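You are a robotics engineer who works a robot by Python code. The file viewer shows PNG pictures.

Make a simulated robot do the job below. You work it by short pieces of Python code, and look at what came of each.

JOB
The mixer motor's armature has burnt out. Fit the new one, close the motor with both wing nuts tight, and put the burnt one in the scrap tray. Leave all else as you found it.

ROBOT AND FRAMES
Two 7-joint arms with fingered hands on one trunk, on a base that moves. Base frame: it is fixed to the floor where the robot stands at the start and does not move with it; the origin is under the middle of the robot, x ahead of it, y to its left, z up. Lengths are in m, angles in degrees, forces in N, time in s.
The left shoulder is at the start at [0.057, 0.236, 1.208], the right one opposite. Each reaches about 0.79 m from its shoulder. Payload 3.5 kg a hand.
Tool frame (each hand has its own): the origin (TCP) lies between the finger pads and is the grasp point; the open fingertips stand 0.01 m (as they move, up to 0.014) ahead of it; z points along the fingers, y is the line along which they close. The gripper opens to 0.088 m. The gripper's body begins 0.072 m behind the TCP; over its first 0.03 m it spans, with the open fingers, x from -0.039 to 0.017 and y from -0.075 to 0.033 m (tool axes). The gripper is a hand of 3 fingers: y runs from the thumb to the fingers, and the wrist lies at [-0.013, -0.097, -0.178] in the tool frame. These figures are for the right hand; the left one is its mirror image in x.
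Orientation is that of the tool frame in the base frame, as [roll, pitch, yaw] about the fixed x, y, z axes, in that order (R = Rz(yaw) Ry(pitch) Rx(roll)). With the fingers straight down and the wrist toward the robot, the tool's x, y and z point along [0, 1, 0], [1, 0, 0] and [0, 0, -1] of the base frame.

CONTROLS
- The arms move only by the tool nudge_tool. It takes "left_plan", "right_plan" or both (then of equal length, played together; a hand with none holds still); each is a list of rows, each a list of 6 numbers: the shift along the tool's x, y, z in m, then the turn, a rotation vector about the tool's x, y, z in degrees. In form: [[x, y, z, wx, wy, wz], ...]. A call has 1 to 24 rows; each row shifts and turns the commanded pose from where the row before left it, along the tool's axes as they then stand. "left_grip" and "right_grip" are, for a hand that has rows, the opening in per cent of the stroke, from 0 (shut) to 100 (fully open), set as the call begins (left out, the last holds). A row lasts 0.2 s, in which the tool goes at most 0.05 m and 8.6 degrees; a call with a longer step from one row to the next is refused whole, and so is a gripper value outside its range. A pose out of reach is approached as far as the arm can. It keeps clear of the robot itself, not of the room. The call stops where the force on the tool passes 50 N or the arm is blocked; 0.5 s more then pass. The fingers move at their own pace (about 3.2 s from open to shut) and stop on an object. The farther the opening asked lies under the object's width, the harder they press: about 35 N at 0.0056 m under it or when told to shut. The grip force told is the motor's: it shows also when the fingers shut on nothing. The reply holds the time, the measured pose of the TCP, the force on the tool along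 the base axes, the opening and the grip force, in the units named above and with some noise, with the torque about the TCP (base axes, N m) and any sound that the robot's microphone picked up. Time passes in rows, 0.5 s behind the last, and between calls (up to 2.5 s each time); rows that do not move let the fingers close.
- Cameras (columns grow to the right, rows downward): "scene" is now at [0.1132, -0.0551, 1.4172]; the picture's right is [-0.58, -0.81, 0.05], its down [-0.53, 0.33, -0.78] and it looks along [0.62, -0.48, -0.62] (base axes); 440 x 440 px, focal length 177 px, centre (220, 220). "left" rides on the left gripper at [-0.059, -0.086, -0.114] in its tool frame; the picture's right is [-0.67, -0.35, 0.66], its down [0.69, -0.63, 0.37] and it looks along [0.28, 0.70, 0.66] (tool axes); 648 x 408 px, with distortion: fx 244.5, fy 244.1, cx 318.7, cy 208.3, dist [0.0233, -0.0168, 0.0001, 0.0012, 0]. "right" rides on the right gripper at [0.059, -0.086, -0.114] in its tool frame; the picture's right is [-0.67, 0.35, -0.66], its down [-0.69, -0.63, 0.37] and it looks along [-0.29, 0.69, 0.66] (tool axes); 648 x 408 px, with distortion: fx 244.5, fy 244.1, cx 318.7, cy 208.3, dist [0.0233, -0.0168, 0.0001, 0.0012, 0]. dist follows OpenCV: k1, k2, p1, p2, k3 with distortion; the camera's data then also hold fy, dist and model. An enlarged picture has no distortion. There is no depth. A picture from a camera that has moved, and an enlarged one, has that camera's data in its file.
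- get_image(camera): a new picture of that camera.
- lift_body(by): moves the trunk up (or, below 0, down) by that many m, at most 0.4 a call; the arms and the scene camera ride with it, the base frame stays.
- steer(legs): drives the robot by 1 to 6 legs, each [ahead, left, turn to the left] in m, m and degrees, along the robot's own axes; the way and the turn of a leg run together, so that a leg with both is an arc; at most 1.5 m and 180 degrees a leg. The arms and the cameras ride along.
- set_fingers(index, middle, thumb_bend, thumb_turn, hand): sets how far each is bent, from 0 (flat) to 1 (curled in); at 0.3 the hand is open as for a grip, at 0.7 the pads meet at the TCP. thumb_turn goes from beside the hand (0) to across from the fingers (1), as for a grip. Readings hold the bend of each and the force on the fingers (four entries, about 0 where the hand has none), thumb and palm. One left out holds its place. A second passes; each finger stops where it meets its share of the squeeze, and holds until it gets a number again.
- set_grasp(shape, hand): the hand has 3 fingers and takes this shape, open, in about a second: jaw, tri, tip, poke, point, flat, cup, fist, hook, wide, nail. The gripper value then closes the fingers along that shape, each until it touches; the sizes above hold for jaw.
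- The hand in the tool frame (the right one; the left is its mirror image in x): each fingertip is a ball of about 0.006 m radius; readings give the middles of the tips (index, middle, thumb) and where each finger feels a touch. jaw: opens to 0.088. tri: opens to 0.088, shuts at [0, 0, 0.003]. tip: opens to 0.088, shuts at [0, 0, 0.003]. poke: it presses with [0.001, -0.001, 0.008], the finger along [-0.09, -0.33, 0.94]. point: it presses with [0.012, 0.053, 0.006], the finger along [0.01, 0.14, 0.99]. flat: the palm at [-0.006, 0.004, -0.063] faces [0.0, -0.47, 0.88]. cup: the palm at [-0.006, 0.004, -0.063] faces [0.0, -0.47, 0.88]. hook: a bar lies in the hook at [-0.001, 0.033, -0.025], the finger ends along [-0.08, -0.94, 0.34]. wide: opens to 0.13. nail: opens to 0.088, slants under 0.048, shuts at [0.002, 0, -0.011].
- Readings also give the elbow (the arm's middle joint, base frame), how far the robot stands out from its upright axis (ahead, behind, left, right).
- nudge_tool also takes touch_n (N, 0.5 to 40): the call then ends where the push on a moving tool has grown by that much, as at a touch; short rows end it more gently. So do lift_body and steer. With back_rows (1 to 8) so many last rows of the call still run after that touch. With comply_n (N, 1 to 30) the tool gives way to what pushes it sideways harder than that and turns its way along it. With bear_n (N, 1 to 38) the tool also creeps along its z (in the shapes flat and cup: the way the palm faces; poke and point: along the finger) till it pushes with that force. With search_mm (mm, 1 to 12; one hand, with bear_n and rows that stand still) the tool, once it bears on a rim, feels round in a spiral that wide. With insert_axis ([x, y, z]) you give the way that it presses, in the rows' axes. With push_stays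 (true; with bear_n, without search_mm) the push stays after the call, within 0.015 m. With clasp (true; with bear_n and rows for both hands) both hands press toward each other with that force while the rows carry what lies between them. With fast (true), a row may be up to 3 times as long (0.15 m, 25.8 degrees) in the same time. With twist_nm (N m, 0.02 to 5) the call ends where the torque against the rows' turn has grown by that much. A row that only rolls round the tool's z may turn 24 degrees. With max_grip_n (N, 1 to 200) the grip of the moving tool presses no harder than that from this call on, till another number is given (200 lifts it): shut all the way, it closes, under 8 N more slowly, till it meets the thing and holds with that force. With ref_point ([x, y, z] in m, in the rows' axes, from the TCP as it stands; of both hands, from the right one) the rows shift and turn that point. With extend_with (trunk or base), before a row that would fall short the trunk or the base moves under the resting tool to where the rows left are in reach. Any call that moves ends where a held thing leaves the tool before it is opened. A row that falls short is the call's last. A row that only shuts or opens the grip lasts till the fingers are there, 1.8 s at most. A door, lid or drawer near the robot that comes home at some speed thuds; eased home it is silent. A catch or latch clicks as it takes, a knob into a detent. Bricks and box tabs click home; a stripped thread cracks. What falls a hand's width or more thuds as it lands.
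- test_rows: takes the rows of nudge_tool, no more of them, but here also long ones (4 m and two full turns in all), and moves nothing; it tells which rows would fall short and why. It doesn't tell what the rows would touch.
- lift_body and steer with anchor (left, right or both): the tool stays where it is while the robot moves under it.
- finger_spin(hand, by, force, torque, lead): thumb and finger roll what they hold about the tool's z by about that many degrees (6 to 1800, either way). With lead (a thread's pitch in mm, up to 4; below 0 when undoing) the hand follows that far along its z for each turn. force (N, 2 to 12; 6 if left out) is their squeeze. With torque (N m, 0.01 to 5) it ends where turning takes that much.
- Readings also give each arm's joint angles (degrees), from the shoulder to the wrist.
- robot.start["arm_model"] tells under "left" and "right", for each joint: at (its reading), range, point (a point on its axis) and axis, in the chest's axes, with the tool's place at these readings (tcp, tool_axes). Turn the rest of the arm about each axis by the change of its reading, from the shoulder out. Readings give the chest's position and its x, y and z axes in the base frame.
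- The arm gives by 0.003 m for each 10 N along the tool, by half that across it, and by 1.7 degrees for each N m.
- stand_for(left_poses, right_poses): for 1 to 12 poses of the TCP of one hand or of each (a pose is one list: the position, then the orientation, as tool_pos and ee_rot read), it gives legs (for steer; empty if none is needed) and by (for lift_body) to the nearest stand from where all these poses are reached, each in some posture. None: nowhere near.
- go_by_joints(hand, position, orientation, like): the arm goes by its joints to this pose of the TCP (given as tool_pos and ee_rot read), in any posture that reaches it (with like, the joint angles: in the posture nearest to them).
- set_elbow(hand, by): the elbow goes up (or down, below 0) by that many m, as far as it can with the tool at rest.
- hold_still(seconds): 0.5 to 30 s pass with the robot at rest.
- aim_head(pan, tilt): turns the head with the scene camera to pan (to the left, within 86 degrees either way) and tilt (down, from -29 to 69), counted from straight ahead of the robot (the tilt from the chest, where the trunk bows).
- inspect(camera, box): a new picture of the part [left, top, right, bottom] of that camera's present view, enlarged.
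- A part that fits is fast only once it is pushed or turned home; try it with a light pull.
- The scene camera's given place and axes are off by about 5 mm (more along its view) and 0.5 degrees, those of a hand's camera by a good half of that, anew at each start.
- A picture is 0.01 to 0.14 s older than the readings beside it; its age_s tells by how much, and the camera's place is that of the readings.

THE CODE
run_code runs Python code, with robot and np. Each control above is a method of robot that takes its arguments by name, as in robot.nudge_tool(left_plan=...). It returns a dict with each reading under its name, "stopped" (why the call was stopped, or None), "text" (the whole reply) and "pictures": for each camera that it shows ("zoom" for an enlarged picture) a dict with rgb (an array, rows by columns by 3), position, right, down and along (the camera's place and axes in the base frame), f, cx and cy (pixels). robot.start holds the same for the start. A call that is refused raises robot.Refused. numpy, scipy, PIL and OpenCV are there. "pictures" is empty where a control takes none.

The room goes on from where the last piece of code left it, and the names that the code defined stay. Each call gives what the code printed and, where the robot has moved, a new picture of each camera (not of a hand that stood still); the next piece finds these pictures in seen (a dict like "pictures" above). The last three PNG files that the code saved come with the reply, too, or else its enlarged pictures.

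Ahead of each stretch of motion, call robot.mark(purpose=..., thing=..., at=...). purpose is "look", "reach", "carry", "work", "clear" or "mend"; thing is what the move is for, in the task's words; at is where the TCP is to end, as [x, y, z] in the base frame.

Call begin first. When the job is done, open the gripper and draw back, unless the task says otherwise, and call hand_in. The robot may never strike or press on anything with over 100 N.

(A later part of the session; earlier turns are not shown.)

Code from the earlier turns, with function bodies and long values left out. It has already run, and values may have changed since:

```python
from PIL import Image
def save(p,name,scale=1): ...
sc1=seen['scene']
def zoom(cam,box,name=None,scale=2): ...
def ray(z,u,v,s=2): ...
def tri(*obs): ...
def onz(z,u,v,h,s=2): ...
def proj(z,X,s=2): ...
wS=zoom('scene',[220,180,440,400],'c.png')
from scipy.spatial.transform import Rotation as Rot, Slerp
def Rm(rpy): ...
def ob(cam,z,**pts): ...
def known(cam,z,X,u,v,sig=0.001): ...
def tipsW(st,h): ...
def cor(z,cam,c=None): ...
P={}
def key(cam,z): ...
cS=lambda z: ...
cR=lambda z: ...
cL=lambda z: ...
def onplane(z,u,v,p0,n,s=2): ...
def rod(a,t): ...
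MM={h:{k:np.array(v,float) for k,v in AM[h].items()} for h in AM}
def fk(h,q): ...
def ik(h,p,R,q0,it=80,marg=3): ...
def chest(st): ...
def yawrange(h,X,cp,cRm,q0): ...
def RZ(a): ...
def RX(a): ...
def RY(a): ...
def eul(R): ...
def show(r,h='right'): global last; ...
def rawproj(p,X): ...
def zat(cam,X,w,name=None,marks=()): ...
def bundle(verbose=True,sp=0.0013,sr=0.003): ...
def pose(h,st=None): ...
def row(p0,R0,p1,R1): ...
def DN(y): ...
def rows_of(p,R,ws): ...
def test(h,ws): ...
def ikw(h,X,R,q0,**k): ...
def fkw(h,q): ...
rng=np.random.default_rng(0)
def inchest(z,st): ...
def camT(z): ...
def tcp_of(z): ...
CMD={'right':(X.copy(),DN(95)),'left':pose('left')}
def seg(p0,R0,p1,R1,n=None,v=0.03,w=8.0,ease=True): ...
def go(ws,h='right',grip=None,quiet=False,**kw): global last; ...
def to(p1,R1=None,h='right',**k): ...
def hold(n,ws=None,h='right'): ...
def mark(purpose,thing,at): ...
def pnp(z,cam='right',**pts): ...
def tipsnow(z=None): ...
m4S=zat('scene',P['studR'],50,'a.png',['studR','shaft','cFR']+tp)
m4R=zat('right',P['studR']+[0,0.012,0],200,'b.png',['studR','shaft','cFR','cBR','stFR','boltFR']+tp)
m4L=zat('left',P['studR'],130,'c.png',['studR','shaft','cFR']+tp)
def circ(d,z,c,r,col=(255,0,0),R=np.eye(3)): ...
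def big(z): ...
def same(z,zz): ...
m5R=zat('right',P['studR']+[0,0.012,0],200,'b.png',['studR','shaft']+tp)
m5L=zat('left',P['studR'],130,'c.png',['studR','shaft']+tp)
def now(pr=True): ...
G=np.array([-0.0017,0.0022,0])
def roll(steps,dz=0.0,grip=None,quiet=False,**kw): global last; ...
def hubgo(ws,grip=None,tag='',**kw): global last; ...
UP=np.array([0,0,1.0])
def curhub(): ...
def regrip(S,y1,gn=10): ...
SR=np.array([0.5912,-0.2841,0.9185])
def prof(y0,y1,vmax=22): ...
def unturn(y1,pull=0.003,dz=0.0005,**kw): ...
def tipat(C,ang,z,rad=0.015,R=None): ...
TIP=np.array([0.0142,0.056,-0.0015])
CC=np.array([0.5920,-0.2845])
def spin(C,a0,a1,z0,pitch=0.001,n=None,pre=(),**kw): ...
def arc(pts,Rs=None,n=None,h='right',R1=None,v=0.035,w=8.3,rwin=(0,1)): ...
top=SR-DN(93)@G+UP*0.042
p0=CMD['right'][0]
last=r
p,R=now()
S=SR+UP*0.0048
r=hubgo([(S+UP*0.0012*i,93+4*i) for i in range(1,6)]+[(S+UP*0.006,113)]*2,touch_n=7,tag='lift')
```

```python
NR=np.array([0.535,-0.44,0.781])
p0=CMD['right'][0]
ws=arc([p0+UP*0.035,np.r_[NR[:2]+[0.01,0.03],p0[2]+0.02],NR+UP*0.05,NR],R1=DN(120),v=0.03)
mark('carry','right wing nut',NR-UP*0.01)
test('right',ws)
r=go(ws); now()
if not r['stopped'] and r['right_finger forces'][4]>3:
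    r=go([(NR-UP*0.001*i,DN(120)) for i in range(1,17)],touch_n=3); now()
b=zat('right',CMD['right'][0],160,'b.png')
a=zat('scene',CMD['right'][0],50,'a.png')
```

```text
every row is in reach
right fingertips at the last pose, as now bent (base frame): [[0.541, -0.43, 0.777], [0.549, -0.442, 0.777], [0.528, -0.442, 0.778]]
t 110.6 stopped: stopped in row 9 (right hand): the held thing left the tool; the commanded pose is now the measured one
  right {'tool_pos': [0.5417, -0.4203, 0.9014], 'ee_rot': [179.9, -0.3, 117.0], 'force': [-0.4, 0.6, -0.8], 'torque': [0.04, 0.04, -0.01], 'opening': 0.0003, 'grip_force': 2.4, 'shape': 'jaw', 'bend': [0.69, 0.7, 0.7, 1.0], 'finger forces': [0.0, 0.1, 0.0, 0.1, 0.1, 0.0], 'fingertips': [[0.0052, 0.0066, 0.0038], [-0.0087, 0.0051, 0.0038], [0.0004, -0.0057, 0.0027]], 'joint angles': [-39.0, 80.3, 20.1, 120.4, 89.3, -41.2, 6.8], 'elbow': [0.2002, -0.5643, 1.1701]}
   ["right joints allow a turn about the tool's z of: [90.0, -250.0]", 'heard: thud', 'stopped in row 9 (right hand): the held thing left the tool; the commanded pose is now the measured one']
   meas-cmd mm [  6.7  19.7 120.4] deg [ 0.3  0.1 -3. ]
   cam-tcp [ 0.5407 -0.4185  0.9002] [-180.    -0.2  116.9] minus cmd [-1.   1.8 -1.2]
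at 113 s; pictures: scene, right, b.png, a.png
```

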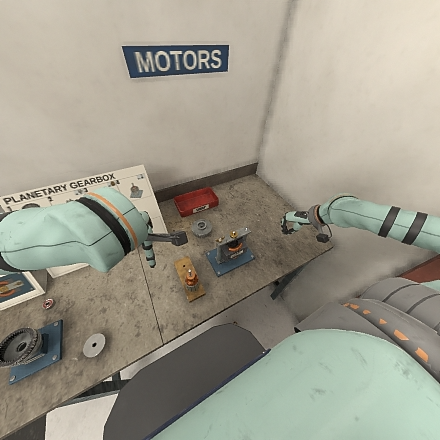

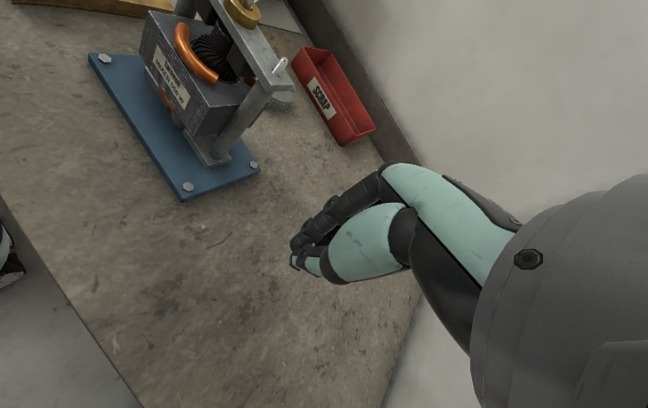

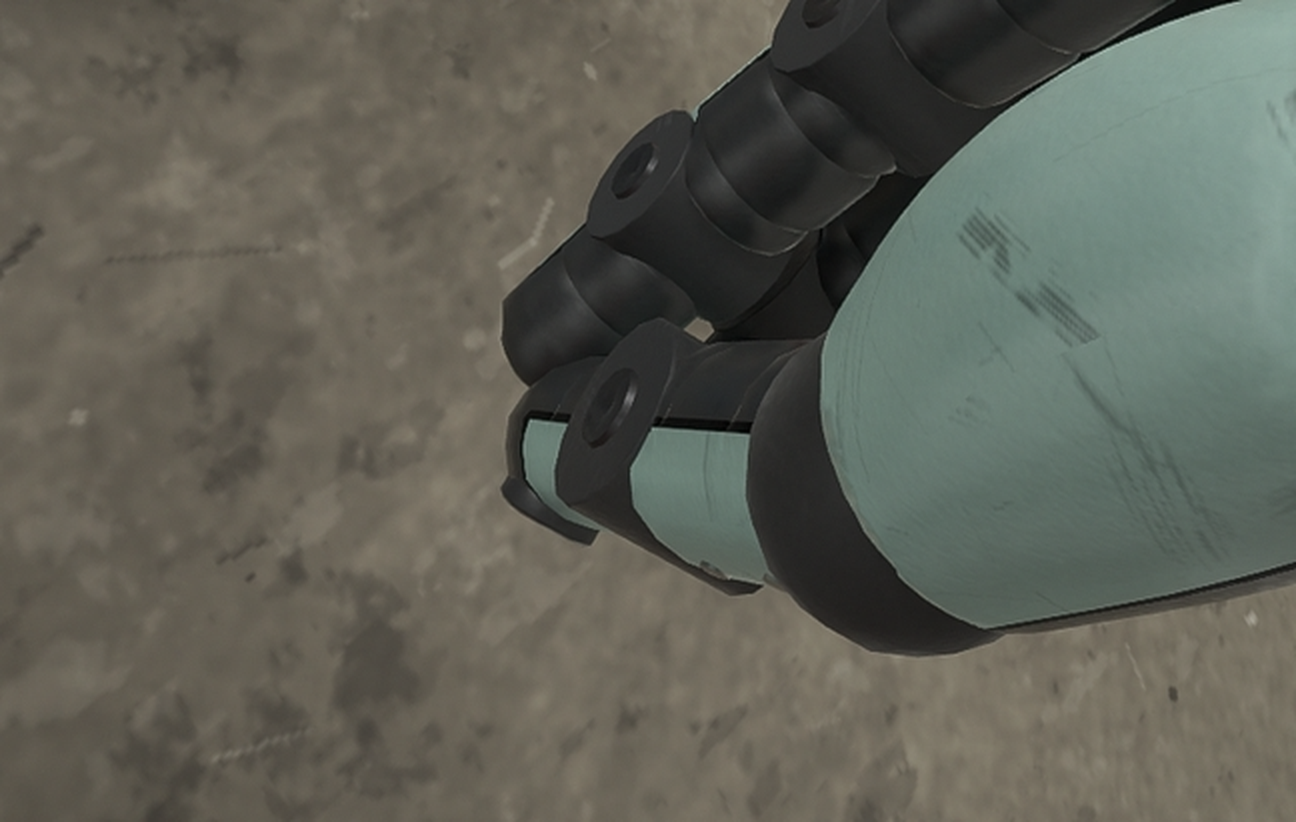

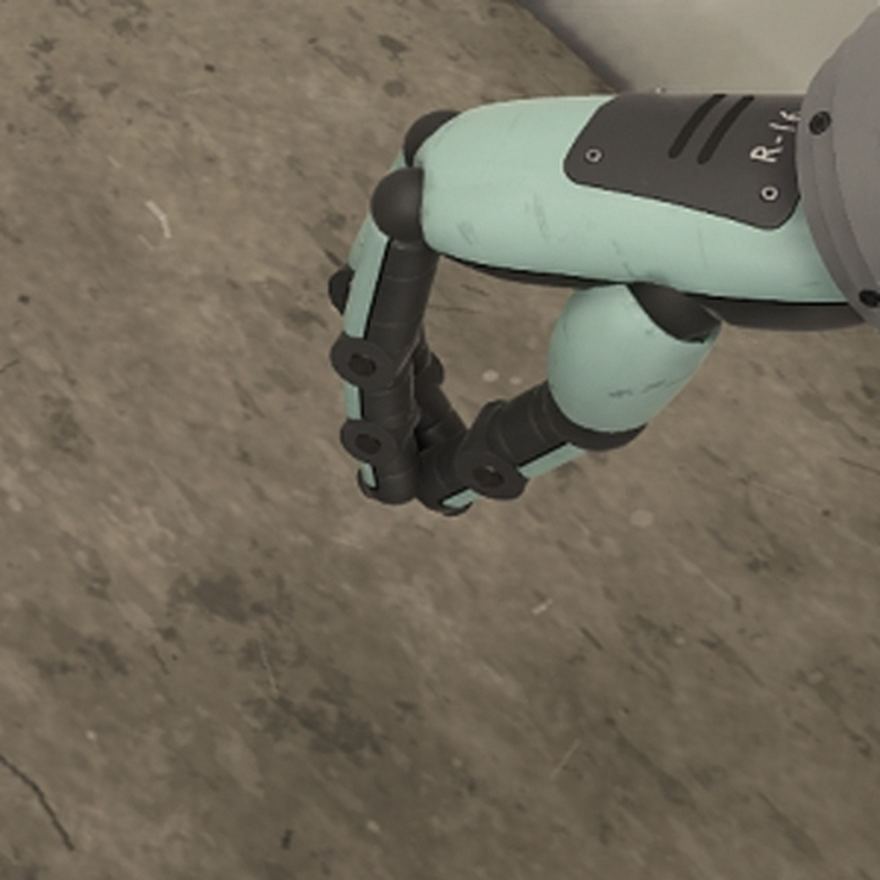

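```python
a=zoom('scene',[160,160,340,340],'a.png')
b=zoom('right',[0,100,480,408],'b.png')
c=zoom('left',[300,0,648,260],'c.png')
```

```text
at 113 s; pictures: a.png, b.png, c.png
```

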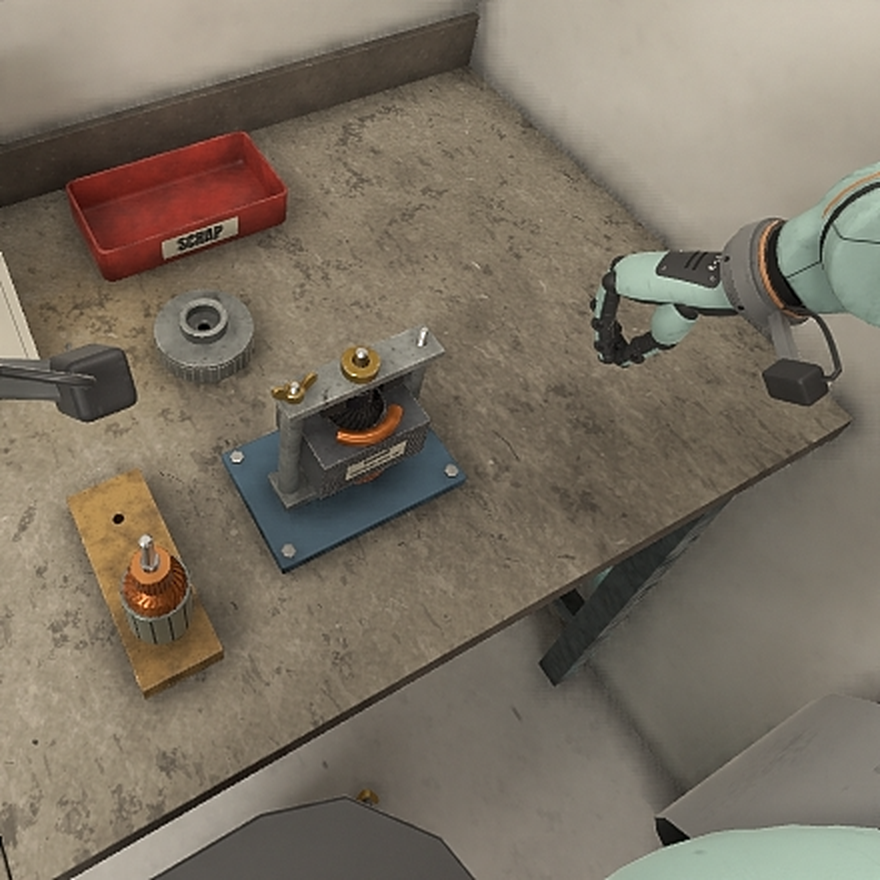

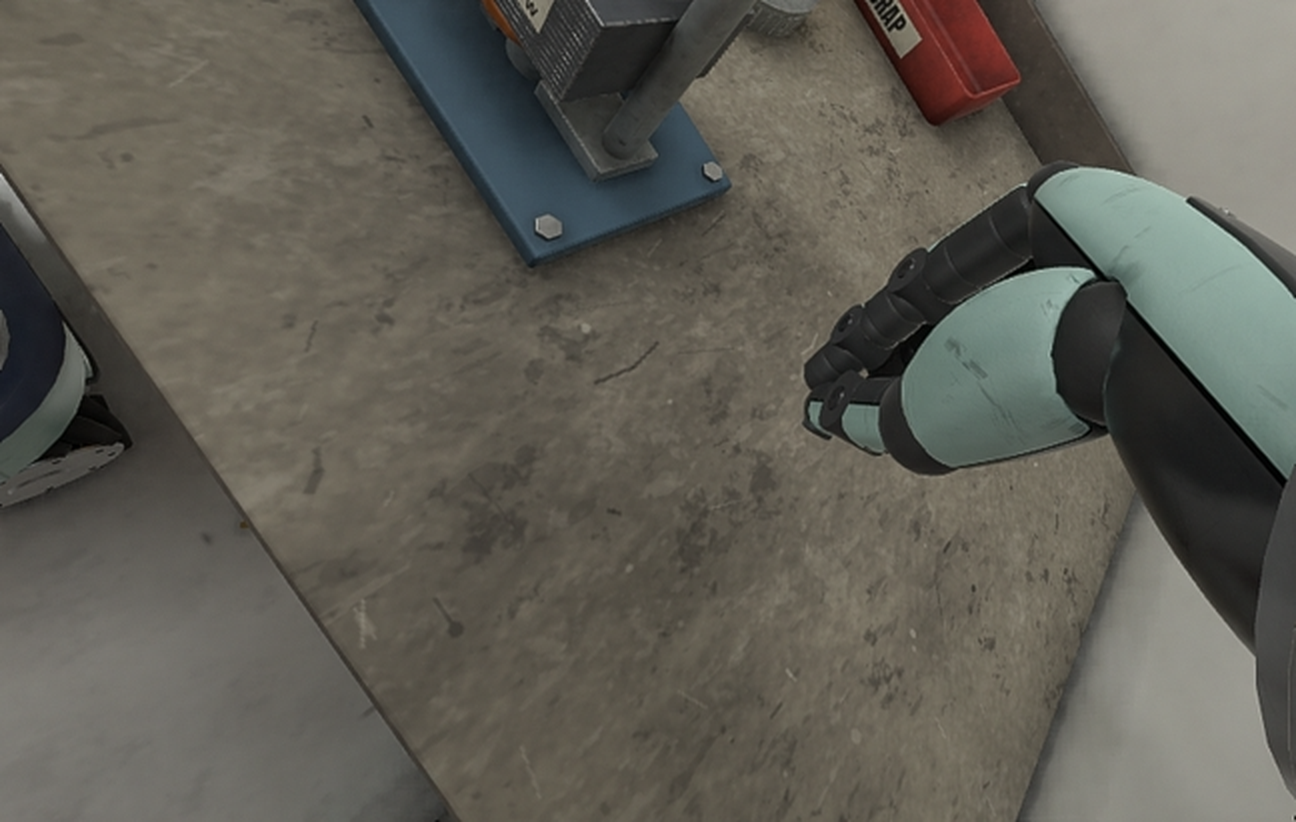

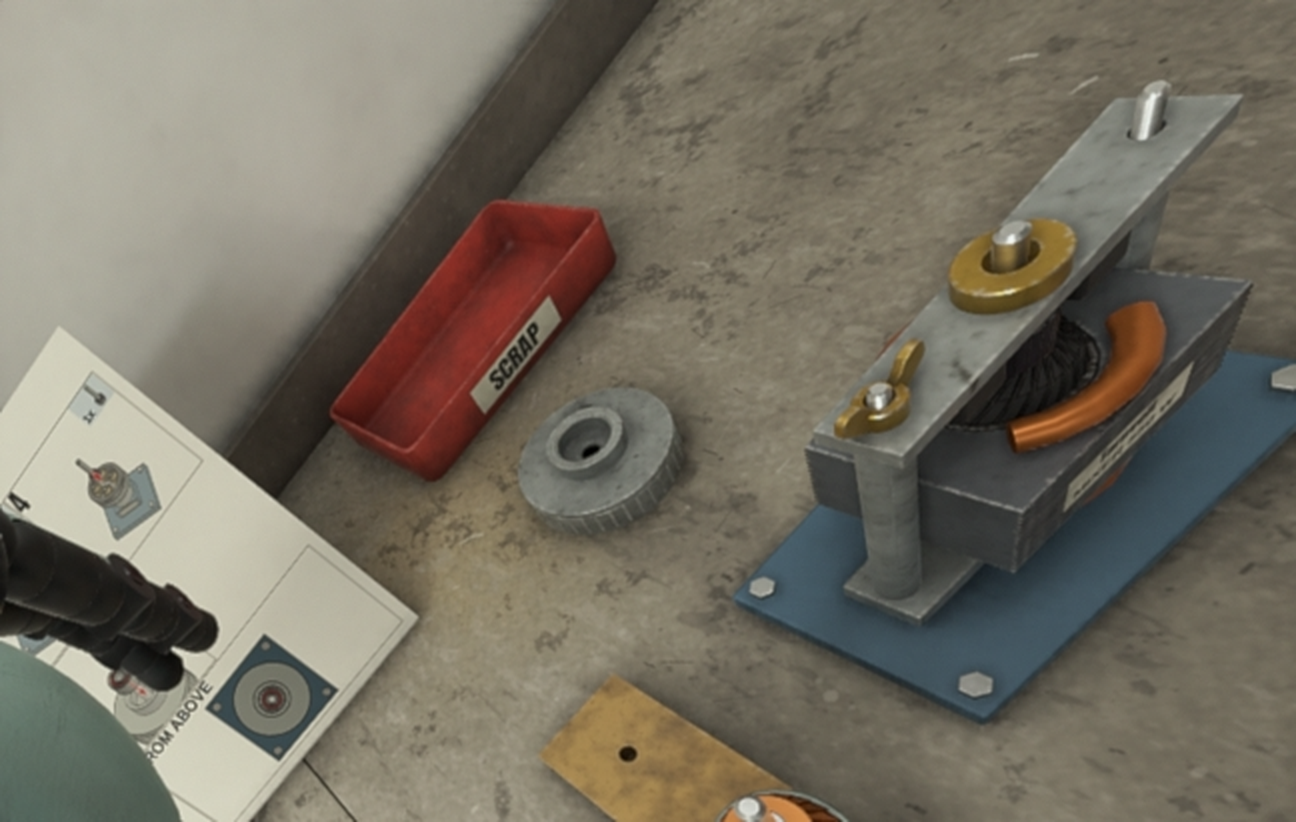

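```python
NF,e=tri((cS(a),368,797),(cR(b),243,524)); print(NF,e, onz(cS(a),368,797,0.005),onz(cR(b),243,524,0.005))
NF=onz(cS(a),368,797,0.005)
f1=zat('scene',NF,40,'a.png'); f2=zat('right',NF,70,'b.png')
for z in (0.01,0.05,0.08,0.1,0.12,0.15,0.2,0.25):
    out=[]
    for R in (DN(90),DN(90)@RX(28),DN(180)@RX(28)):
        out.append(robot.stand_for(right_poses=[[float(NF[0]),float(NF[1]),z]+eul(R)])['text'].replace('\n',' '))
    print(z,out)
print(last['trunk travel left (down, up)'],last['chest position'])
```

```text
[ 0.4577 -0.29   -0.0032] [4.7, 4.7] [ 0.4609 -0.2868  0.005 ] [ 0.4532 -0.2928  0.005 ]
0.01 ['legs: None by: None', 'legs: None by: None', 'legs: None by: None']
0.05 ['legs: None by: None', 'legs: None by: None', 'legs: None by: None']
0.08 ['legs: None by: None', 'legs: None by: None', 'legs: None by: None']
0.1 ['legs: None by: None', 'legs: None by: None', 'legs: None by: None']
0.12 ['legs: None by: None', 'legs: None by: None', 'legs: None by: None']
0.15 ['legs: None by: None', 'legs: None by: None', 'legs: None by: None']
0.2 ['legs: None by: None', 'legs: None by: None', 'legs: None by: None']
0.25 ['legs: [] by: -0.2', 'legs: [[0.075, 0.0, 0.0]] by: -0.2', 'legs: [[0.075, 0.0, 0.0]] by: -0.2']
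[-0.271, 0.184] [0.158, -0.0309, 1.195]
at 113 s; pictures: scene, a.png, b.png
```

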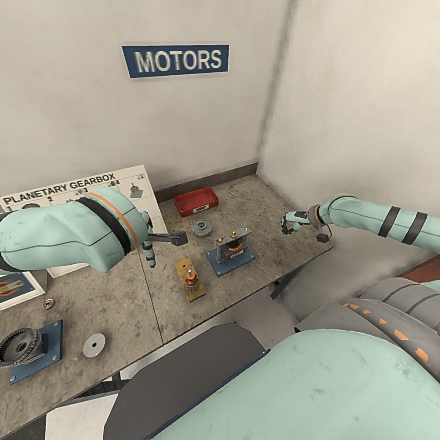

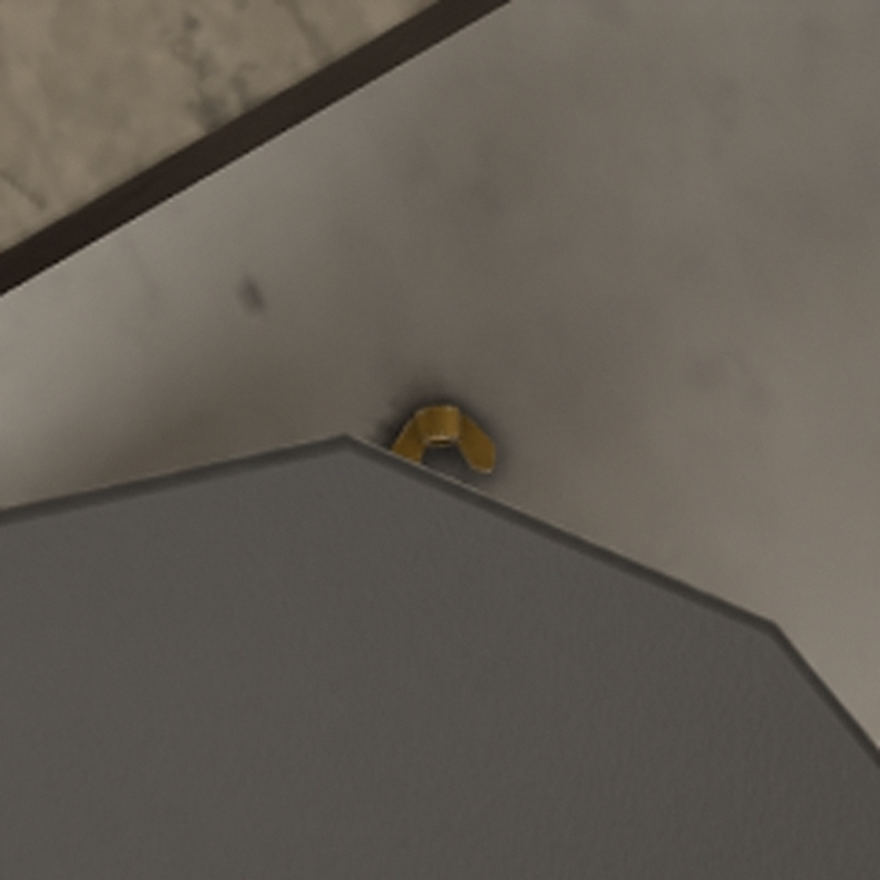

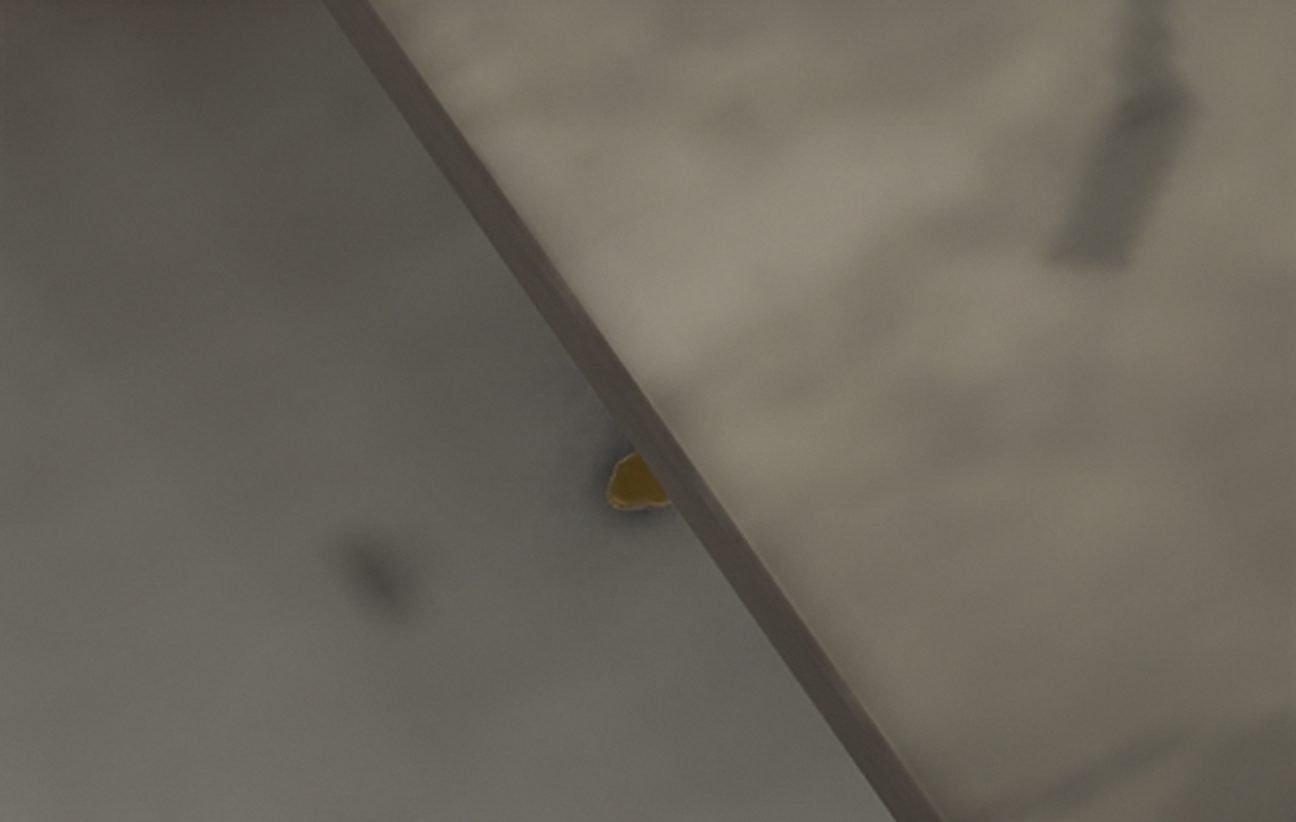

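```python
from scipy.optimize import minimize
cp,cRm=chest(last); cp=cp-UP*0.271
rg=MM['right']['range']
for name,pt in (('tcp',np.zeros(3)),('point',np.array([0.012,0.056,0.006])),('flat',np.array([0.0,0.095,-0.012]))):
    best=None
    for i in range(8):
        s=minimize(lambda q:(lambda t:(t[0]+t[1]@pt)[2])(fkw('right',q))*1000,rng.uniform(rg[:,0],rg[:,1])*0.3+[0,10,0,10,0,0,0],bounds=rg)
        if best is None or s.fun<best.fun: best=s
    print(name,best.fun,best.x.round(),fkw('right',best.x)[0])
print('wheel',onz(cR(b),130,440,0.07),onz(cR(b),0,505,0.07))
mark('look','fallen wing nut',last['right_tool_pos'])
r=robot.aim_head(pan=62,tilt=28); last=r
```

```text
tcp 128.57380998010103 [  6.   6. -92.  11. -58.   5.   8.] [ 0.2319 -0.2615  0.1286]
point 91.09866460960696 [  6.   6. -92.  11. -66.  -7.  12.] [ 0.2713 -0.2682  0.1325]
flat 77.5245245331184 [  6.   6. -92.  11. -41. -18.  -1.] [ 0.2938 -0.2968  0.1415]
wheel [ 0.4037 -0.1807  0.07  ] [ 0.3217 -0.2043  0.07  ]
at 115 s; pictures: scene
```

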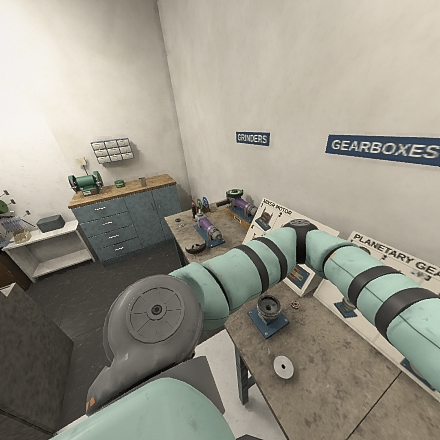

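```python
g1=zoom('scene',[160,180,260,280],'a.png')
g2=zoom('scene',[60,125,180,245],'b.png')
g3=zoom('scene',[235,270,365,400],'c.png')
```

```text
at 115 s; pictures: a.png, b.png, c.png
```

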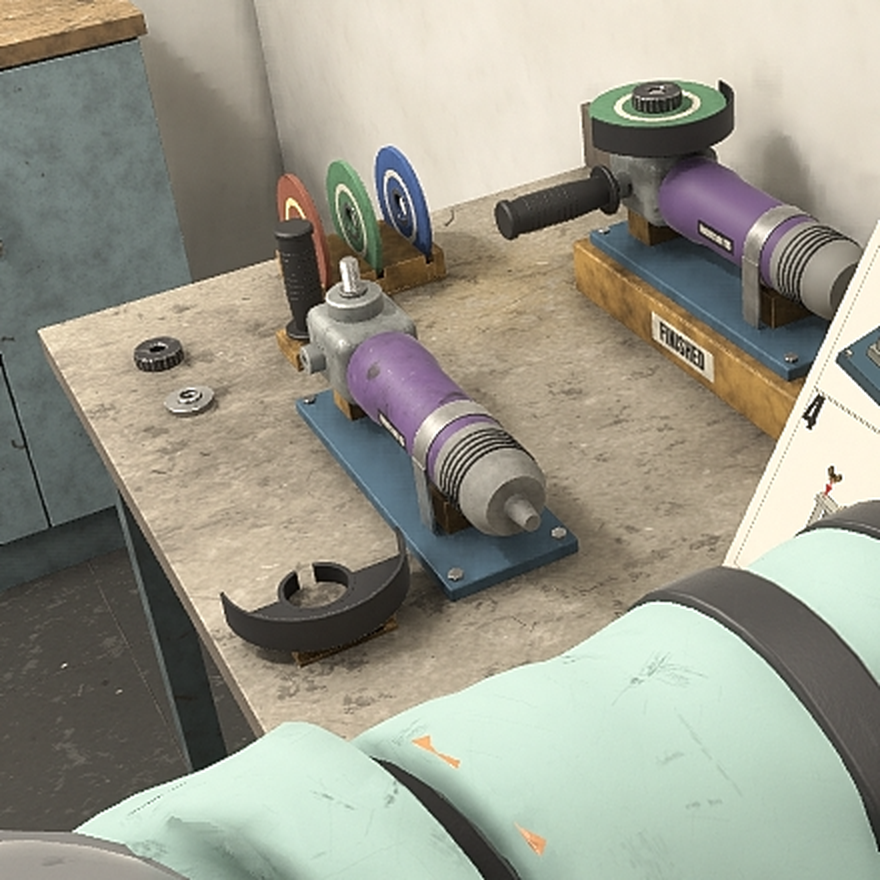

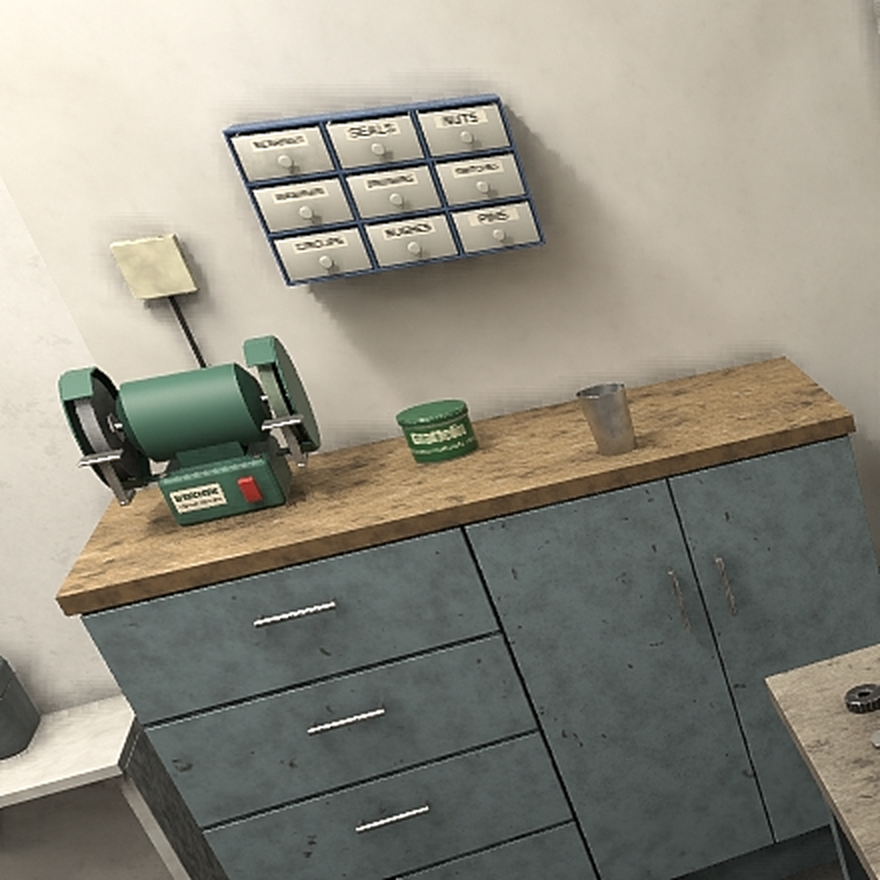

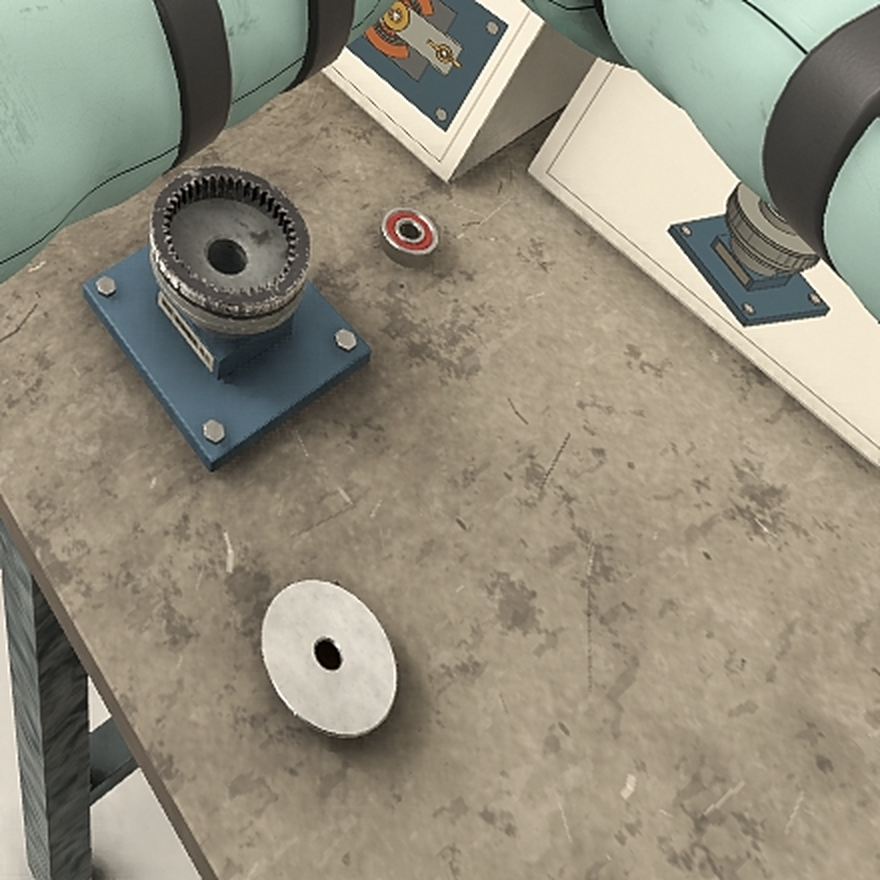

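```python
def chest_at(x,y,hd,dz=0):
    c0,R0=chest(robot.start); return np.array([x,y,0])+RZ(hd)@(c0-[0.0002,0.0031,0])+UP*dz,RZ(hd)@R0
def segdist(a,b,p):
    t=np.clip((p-a)@(b-a)/((b-a)@(b-a)),0,1); return np.linalg.norm(a+t*(b-a)-p)
for n in ('trFL','trFR','trBL','trBR'): print(n,P[n])
TC=np.mean([P[n] for n in ('trFL','trFR','trBL','trBR')],0); print(TC)
EX,EY=RZ(8.6)[:,0],RZ(8.6)[:,1]
Xg=(P['trFL']+P['trFR'])/2; Xg[2]=0.785
for hd in (8.5,25,35,45):
  for dz in (0,-0.06):
    cp,cRm=chest_at(0.14,-0.05,hd,dz)
    q,ok=ikw('right',Xg,DN(98.6),[50,50,-50,60,60,-90,90],it=200); pts=fkw('right',q)[2]
    print(hd,dz,ok,q.round(),pts[3].round(2),round(min(segdist(pts[3],pts[5],P[n]) for n in ('shaft','studR')),3))
# finger joints in the tool frame at 29 mm opening
p4,R4=tcp_of(m4R)
for n,o in dict(iDIP=[(cS(m4S),336,325),(cR(m4R),803,192),(cL(m4L),513,271)],iPIP=[(cS(m4S),327,240),(cR(m4R),948,70),(cL(m4L),458,113)],iMCP=[(cS(m4S),392,135),(cR(m4R),1270,10)]).items():
    X,e=tri(*o); print(n,R4.T@(X-p4),e)
p5,R5=tcp_of(m5R); X,e=tri((cR(m5R),636,615),(cL(m5L),1231,199)); print('thumb IP',R5.T@(X-p5),e)
# table legs
print('right leg',onz(cS(wS),486,826,0),onz(cS(wS),500,863,0),onz(cS(wS),545,862,0))
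print('left leg',onz(cS(sc1),120+180/4,380+38/4,0,1),onz(cS(sc1),120+200/4,380+42/4,0,1),onz(cS(sc1),120+208/4,380+5/4,0,1))
```

```text
trFL [ 0.8462 -0.0903  0.8046]
trFR [ 0.8758 -0.2828  0.8037]
trBL [ 0.9436 -0.0753  0.8049]
trBR [ 0.9695 -0.2675  0.8074]
[ 0.9088 -0.179   0.8051]
8.5 0 False [ 68.  17. -52.  11.  71. -36.  17.] [ 0.5  -0.25  1.08] 0.108
8.5 -0.06 True [ 65.  30. -52.  40.  64. -52.  39.] [ 0.51 -0.31  1.03] 0.084
25 0 True [ 44.  53. -50.  61.  57. -47.  56.] [ 0.54 -0.35  1.07] 0.111
25 -0.06 True [ 45.  59. -47.  71.  62. -57.  60.] [ 0.54 -0.38  1.03] 0.096
35 0 True [ 31.  67. -47.  73.  55. -44.  67.] [ 0.56 -0.37  1.09] 0.127
35 -0.06 True [ 31.  74. -43.  81.  61. -52.  68.] [ 0.56 -0.39  1.06] 0.117
45 0 True [ 15.  80. -43.  80.  50. -37.  80.] [ 0.58 -0.36  1.13] 0.149
45 -0.06 True [ 13.  89. -39.  89.  58. -41.  80.] [ 0.58 -0.37  1.12] 0.145
iDIP [ 0.0121  0.0273 -0.0095] [0.5, 0.4, 0.2]
iPIP [ 0.0137  0.0326 -0.0298] [0.8, 0.5, 0.5]
iMCP [ 0.0057  0.0293 -0.0603] [0.7, 0.7]
thumb IP [ 0.0094 -0.0273 -0.0166] [0.3, 0.3]
right leg [ 0.5434 -0.614   0.    ] [ 0.5042 -0.6187  0.    ] [ 0.5161 -0.682   0.    ]
left leg [0.3534 0.4147 0.    ] [0.3544 0.3835 0.    ] [0.3957 0.3882 0.    ]
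at 115 s; pictures: none, as the robot has not moved
```

```python
mark('mend','scrap tray, borrowed as a dustpan for the fallen wing nut',Xg)
r=go(to([0.57,-0.39,1.0],DN(85)),grip=30,max_grip_n=25,quiet=True); print(r['stopped'],r['right_joint angles'],r['right_elbow'])
assert r['stopped'] is None and r['right_tool_pos'][2]>0.99
r=robot.steer(legs=[[-0.02,-0.017,25]]); show(r,'both'); print(r['robot x, y, heading'])
r=robot.aim_head(pan=-48,tilt=40); last=r
CMD['right']=pose('right'); CMD['left']=pose('left')
ws=arc([np.r_[Xg[:2]-[0.03,0],0.99],Xg+UP*0.06],R1=DN(98.6)); test('right',ws+[(Xg,DN(98.6))])
```

```text
meas-cmd mm [-1.7 -0.1 -0.1] deg [-0.  -0.3 -0.2]
None [-37.4, 89.8, 34.5, 134.1, 76.4, -69.9, 77.4] [0.241, -0.561, 1.2191]
t 118.8 stopped: None
  left {'tool_pos': [0.4578, 0.1351, 1.0642], 'ee_rot': [179.9, 0.1, 115.3], 'force': [0.2, 0.5, 0.1], 'torque': [0.01, -0.01, 0.0], 'opening': 0.0874, 'grip_force': 0.1, 'shape': 'jaw', 'bend': [0.3, 0.3, 0.3, 0.97], 'finger forces': [0.1, 0.0, 0.0, 0.0, 0.0, 0.0], 'fingertips': [[-0.0053, 0.0495, 0.0023], [0.0089, 0.0504, 0.003], [0.0004, -0.05, 0.0005]], 'joint angles': [85.9, 30.0, -61.0, 128.3, 107.9, -139.3, 149.7], 'elbow': [0.29, 0.3797, 1.1856]}
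  right {'tool_pos': [0.6706, -0.2047, 0.9999], 'ee_rot': [179.5, 0.0, 110.1], 'force': [0.3, -0.2, 0.9], 'torque': [0.0, 0.01, -0.04], 'opening': 0.0256, 'grip_force': 0.1, 'shape': 'jaw', 'bend': [0.58, 0.58, 0.59, 1.0], 'finger forces': [0.0, 0.0, 0.0, 0.0, 0.0, 0.1], 'fingertips': [[0.0046, 0.0185, 0.0043], [-0.0083, 0.0188, 0.0027], [-0.0003, -0.0196, 0.0023]], 'joint angles': [-37.4, 89.7, 34.4, 134.1, 76.4, -69.8, 77.2], 'elbow': [0.4443, -0.4992, 1.2191]}
[0.1416, -0.0547, 33.6]
every row is in reach
right fingertips at the last pose, as now bent (base frame): [[0.88, -0.179, 0.781], [0.882, -0.192, 0.782], [0.843, -0.189, 0.783]]
at 121 s; pictures: scene, right, left
```

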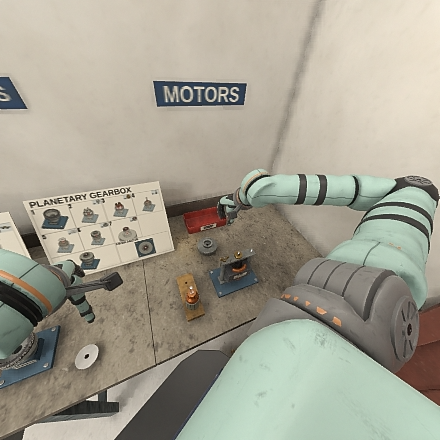

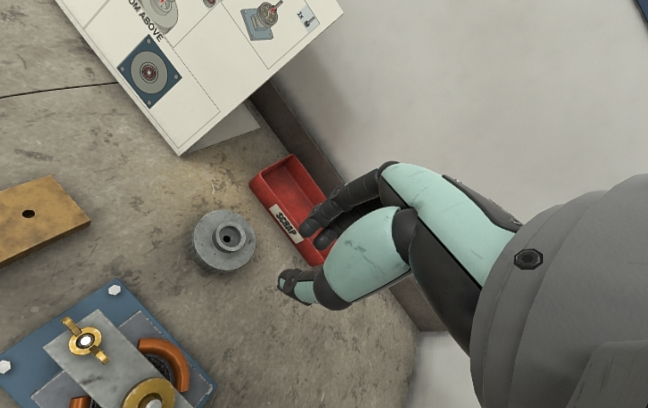

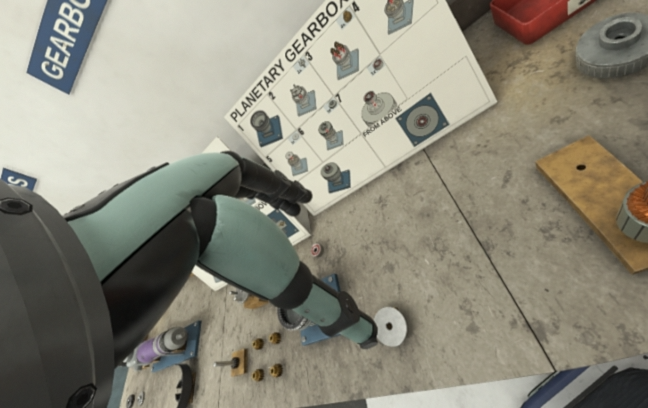

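```python
r=go(ws,quiet=True); print(r['stopped'],r['right_joint angles'],r['right_elbow']); now()
def zs(cam,X,w,name,marks=()):
    z=zat(cam,X,w,name,marks); im=Image.open(name); im.resize((im.width//2,im.height//2),Image.LANCZOS).save(name); return z
t2=zat('right',Xg+[0.02,0.02,0],330,'b.png',['lTL','lTR','lBL','lBR','trFL','trBL'])
```

```text
meas-cmd mm [ 1.   1.5 -1.4] deg [-0.1 -0.1  0.2]
None [24.1, 65.6, -25.0, 82.5, 59.4, -62.0, 61.8] [0.5416, -0.386, 1.0743]
   cam-tcp [ 0.8624 -0.1854  0.8431] [-179.8    0.1   98.8] minus cmd [ 1.5  1.1 -1.9]
b.png lTL 507 418
b.png lTR 815 682
b.png lBL 455 454
b.png lBR 749 694
b.png trFL 256 147
b.png trBL 607 -81
at 124 s; pictures: scene, right, b.png
```

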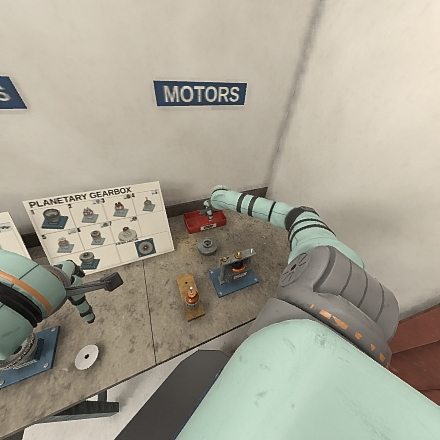

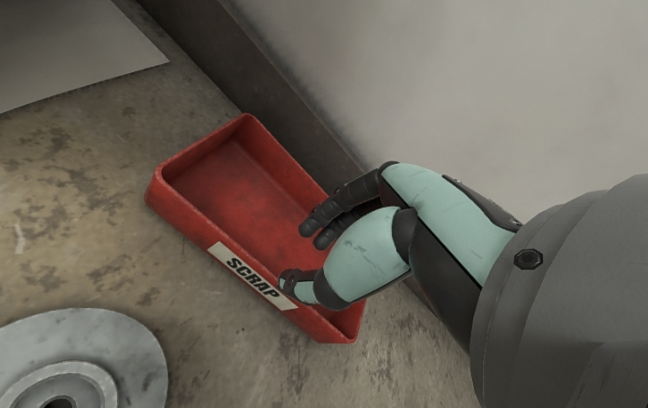

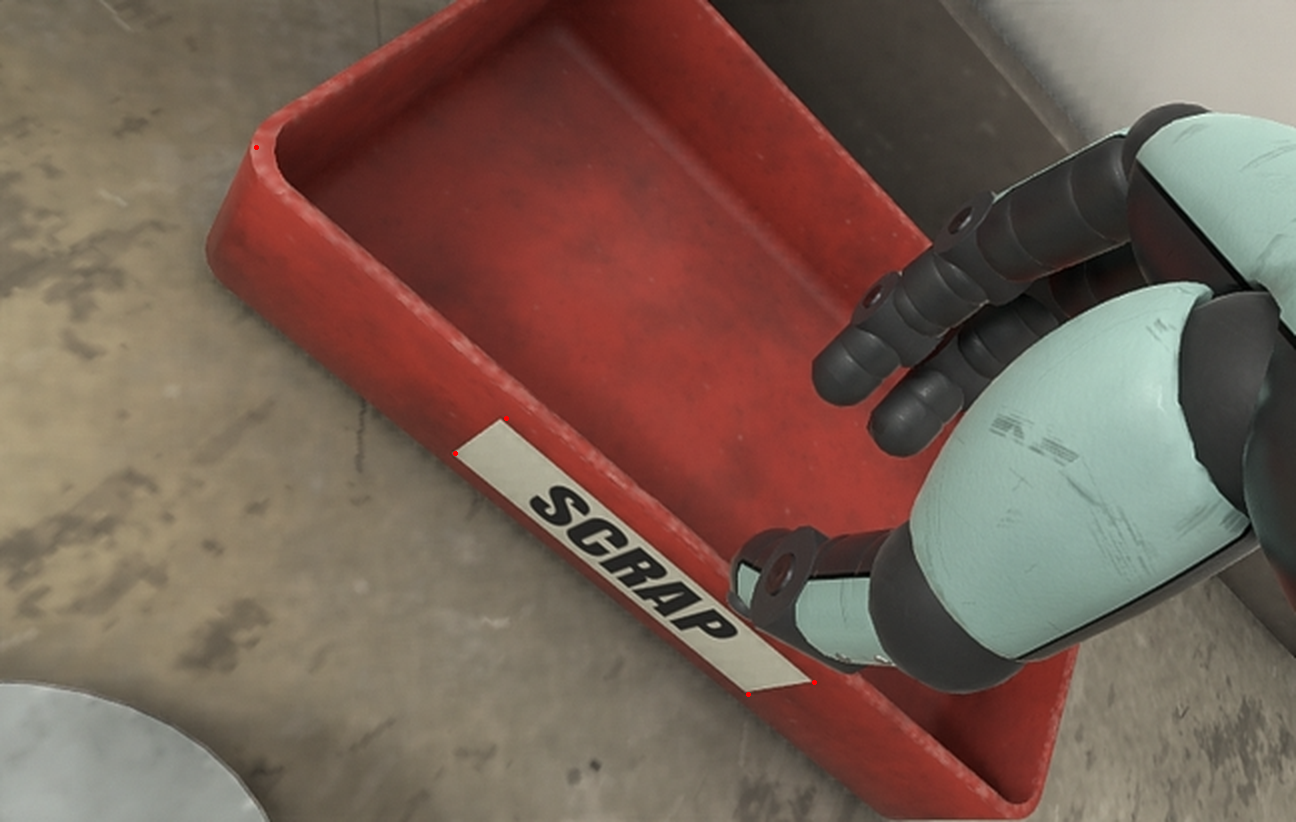

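```python
print((P['lTL']+P['lTR'])/2,Xg)
TG=np.array([0.858,-0.187,0.782])
r=go(to(TG,n=6),grip=22,quiet=True); print(r['stopped'],r['right_finger forces'])
r=go(hold(2),grip=0,max_grip_n=22); now(); TRAY_G0=now(False)
r=go([(TG-EX*0.002*i,DN(98.6)) for i in range(1,7)]+[(TG-EX*0.012,DN(98.6))]*2,touch_n=9); now()
t3=zs('right',Xg+[0.02,0.02,0],420,'b.png',['lTL','lBL','trFL','trBL'])
```

```text
[ 0.857  -0.1872  0.7951] [ 0.861  -0.1866  0.785 ]
   meas-cmd mm [-0.5 -0.2  0.4] deg [-0.1 -0.1  0.2]
None [0.0, 0.1, 0.0, 0.0, 0.1, 0.0]
t 128.2 stopped: None
  right {'tool_pos': [0.8579, -0.1872, 0.7822], 'ee_rot': [179.9, 0.1, 98.8], 'force': [-0.6, 0.2, 0.0], 'mean force': [0.5, -0.09, 0.1], 'torque': [-0.01, -0.02, 0.0], 'opening': 0.0, 'grip_force': 22.1, 'shape': 'jaw', 'bend': [0.71, 0.71, 0.69, 1.0], 'finger forces': [13.4, 8.8, 0.0, 0.0, 21.6, 0.0], 'fingertips': [[0.0047, 0.004, 0.0029], [-0.0059, 0.0033, 0.0035], [0.0011, -0.0059, 0.0024]], 'touch': [[0.0048, 0.0014, 0.0027], [-0.0051, 0.0012, 0.003], [0.001, -0.0018, 0.0022]], 'joint angles': [23.1, 59.1, -27.2, 74.6, 51.7, -53.7, 58.7], 'elbow': [0.5354, -0.3701, 1.0453]}
   ["right joints allow a turn about the tool's z of: [100.0, -20.0]"]
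   meas-cmd mm [-0.1 -0.2  0.2] deg [-0.1 -0.1  0.2]
   cam-tcp [ 0.8584 -0.1858  0.7805] [-180.     0.1   98.9] minus cmd [ 0.4  1.2 -1.5]
t 130.0 stopped: None
  right {'tool_pos': [0.8459, -0.1882, 0.7825], 'ee_rot': [179.8, 0.1, 98.8], 'force': [0.6, 0.5, -0.6], 'mean force': [-0.12, -0.01, -0.28], 'torque': [-0.02, -0.01, -0.02], 'opening': 0.0, 'grip_force': 22.0, 'shape': 'jaw', 'bend': [0.71, 0.71, 0.69, 1.0], 'finger forces': [12.1, 8.2, 0.0, 0.1, 20.5, 0.0], 'fingertips': [[0.0063, 0.003, 0.0034], [-0.0076, 0.0039, 0.0034], [0.0017, -0.0061, 0.0018]], 'touch': [[0.0063, -0.0003, 0.0026], [-0.0068, -0.0002, 0.0034], [0.0024, -0.003, 0.0021]], 'joint angles': [20.8, 59.9, -26.5, 78.3, 50.6, -54.8, 61.4], 'elbow': [0.5285, -0.3795, 1.0454]}
   ["right joints allow a turn about the tool's z of: [100.0, -20.0]"]
   meas-cmd mm [-0.2  0.6  0.5] deg [-0.1 -0.2  0.2]
   cam-tcp [ 0.8462 -0.1872  0.7803] [-180.     0.1   98.9] minus cmd [ 0.1  1.6 -1.7]
b.png lTL 552 387
b.png lBL 485 436
b.png trFL 340 95
b.png trBL 596 -28
at 130 s; pictures: scene, right, b.png
```

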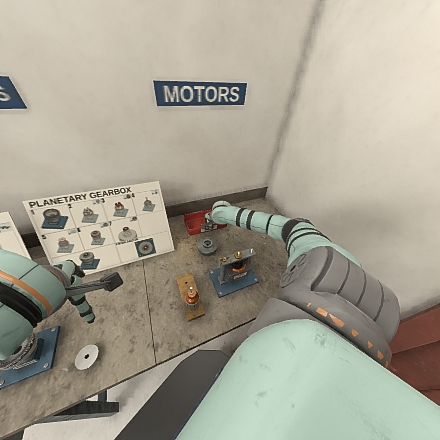

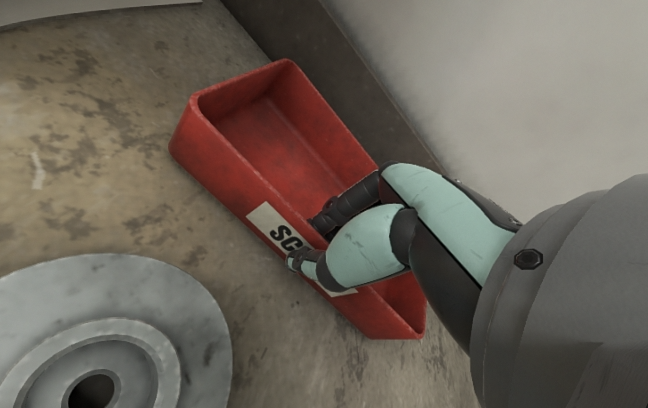

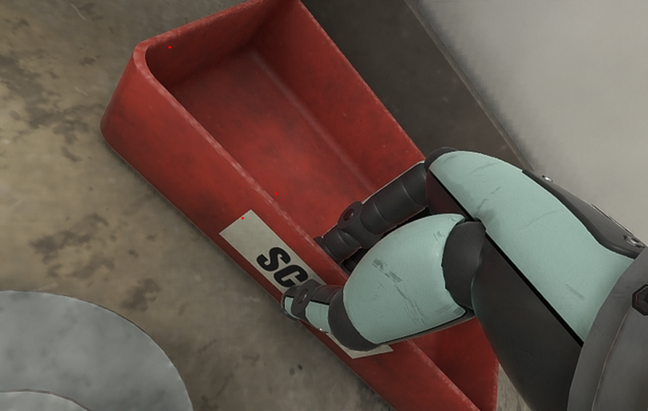

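```python
def UV(u,v,z=0): return EX*u+EY*v+UP*z
def uv(p): return np.array([p@EX,p@EY,p[2]])
def traypose(u,v,a,z=0.785):
    R=DN(98.6+a); return (UV(u,v,z)-R[:,1]*0.0515,R)
c0=uv(CMD['right'][0]+EX*0.0515); print(c0, uv(np.array([0.3757,0.0562,0])),uv(np.array([0.4769,-0.6117,0])),uv(np.array([1.0646,-0.5977,0])))
from scipy.interpolate import PchipInterpolator
kn=np.array([[0,c0[0],c0[1],0],[1,c0[0],c0[1]-0.01,0],[5,0.845,-0.41,8],[9,0.80,-0.475,36],[13,0.735,-0.482,68],[17,0.66,-0.482,88],[22,0.50,-0.482,90],[24,0.46,-0.482,90]])
f=PchipInterpolator(kn[:,0],kn[:,1:]); TRAYPATH=[f(i) for i in range(1,25)]
ws=[traypose(*w) for w in TRAYPATH]
test('right',ws)
cp,cRm=chest(last); q=np.array(last['right_joint angles'])
for w in ws[2::3]:
    q,ok=ikw('right',*w,q); pts=fkw('right',q)[2]; print(ok,q.round(),uv(pts[3]).round(2),uv(pts[5]).round(2))
```

```text
[ 0.8599 -0.3132  0.782 ] [ 0.3799 -0.0006  0.    ] [ 0.3801 -0.6761  0.    ] [ 0.9633 -0.7502  0.    ]
every row is in reach
right fingertips at the last pose, as now bent (base frame): [[0.528, -0.456, 0.782], [0.541, -0.454, 0.782], [0.534, -0.465, 0.783]]
True [ 17.  66. -26.  75.  58. -46.  50.] [ 0.46 -0.48  1.06] [ 0.71 -0.38  0.96]
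True [ 12.  74. -29.  68.  89. -30.   9.] [ 0.44 -0.51  1.1 ] [ 0.7  -0.47  0.96]
True [  7.  67.  -9.  49. 126. -56. -49.] [ 0.43 -0.5   1.07] [ 0.69 -0.57  0.96]
True [ 19.  63.  -3.  25. 133. -88. -74.] [ 0.46 -0.47  1.06] [ 0.69 -0.62  0.96]
False [  28.   60.   27.   11.  104. -111.  -88.] [ 0.49 -0.45  1.08] [ 0.69 -0.63  0.96]
False [  27.   61.   37.    5.   97. -121.  -95.] [ 0.48 -0.46  1.08] [ 0.66 -0.65  0.95]
False [  15.   60.   44.    5.  105. -132.  -96.] [ 0.45 -0.49  1.06] [ 0.59 -0.69  0.92]
False [   6.   59.   47.    5.  112. -139.  -98.] [ 0.41 -0.5   1.05] [ 0.52 -0.72  0.9 ]
at 130 s; pictures: scene
```

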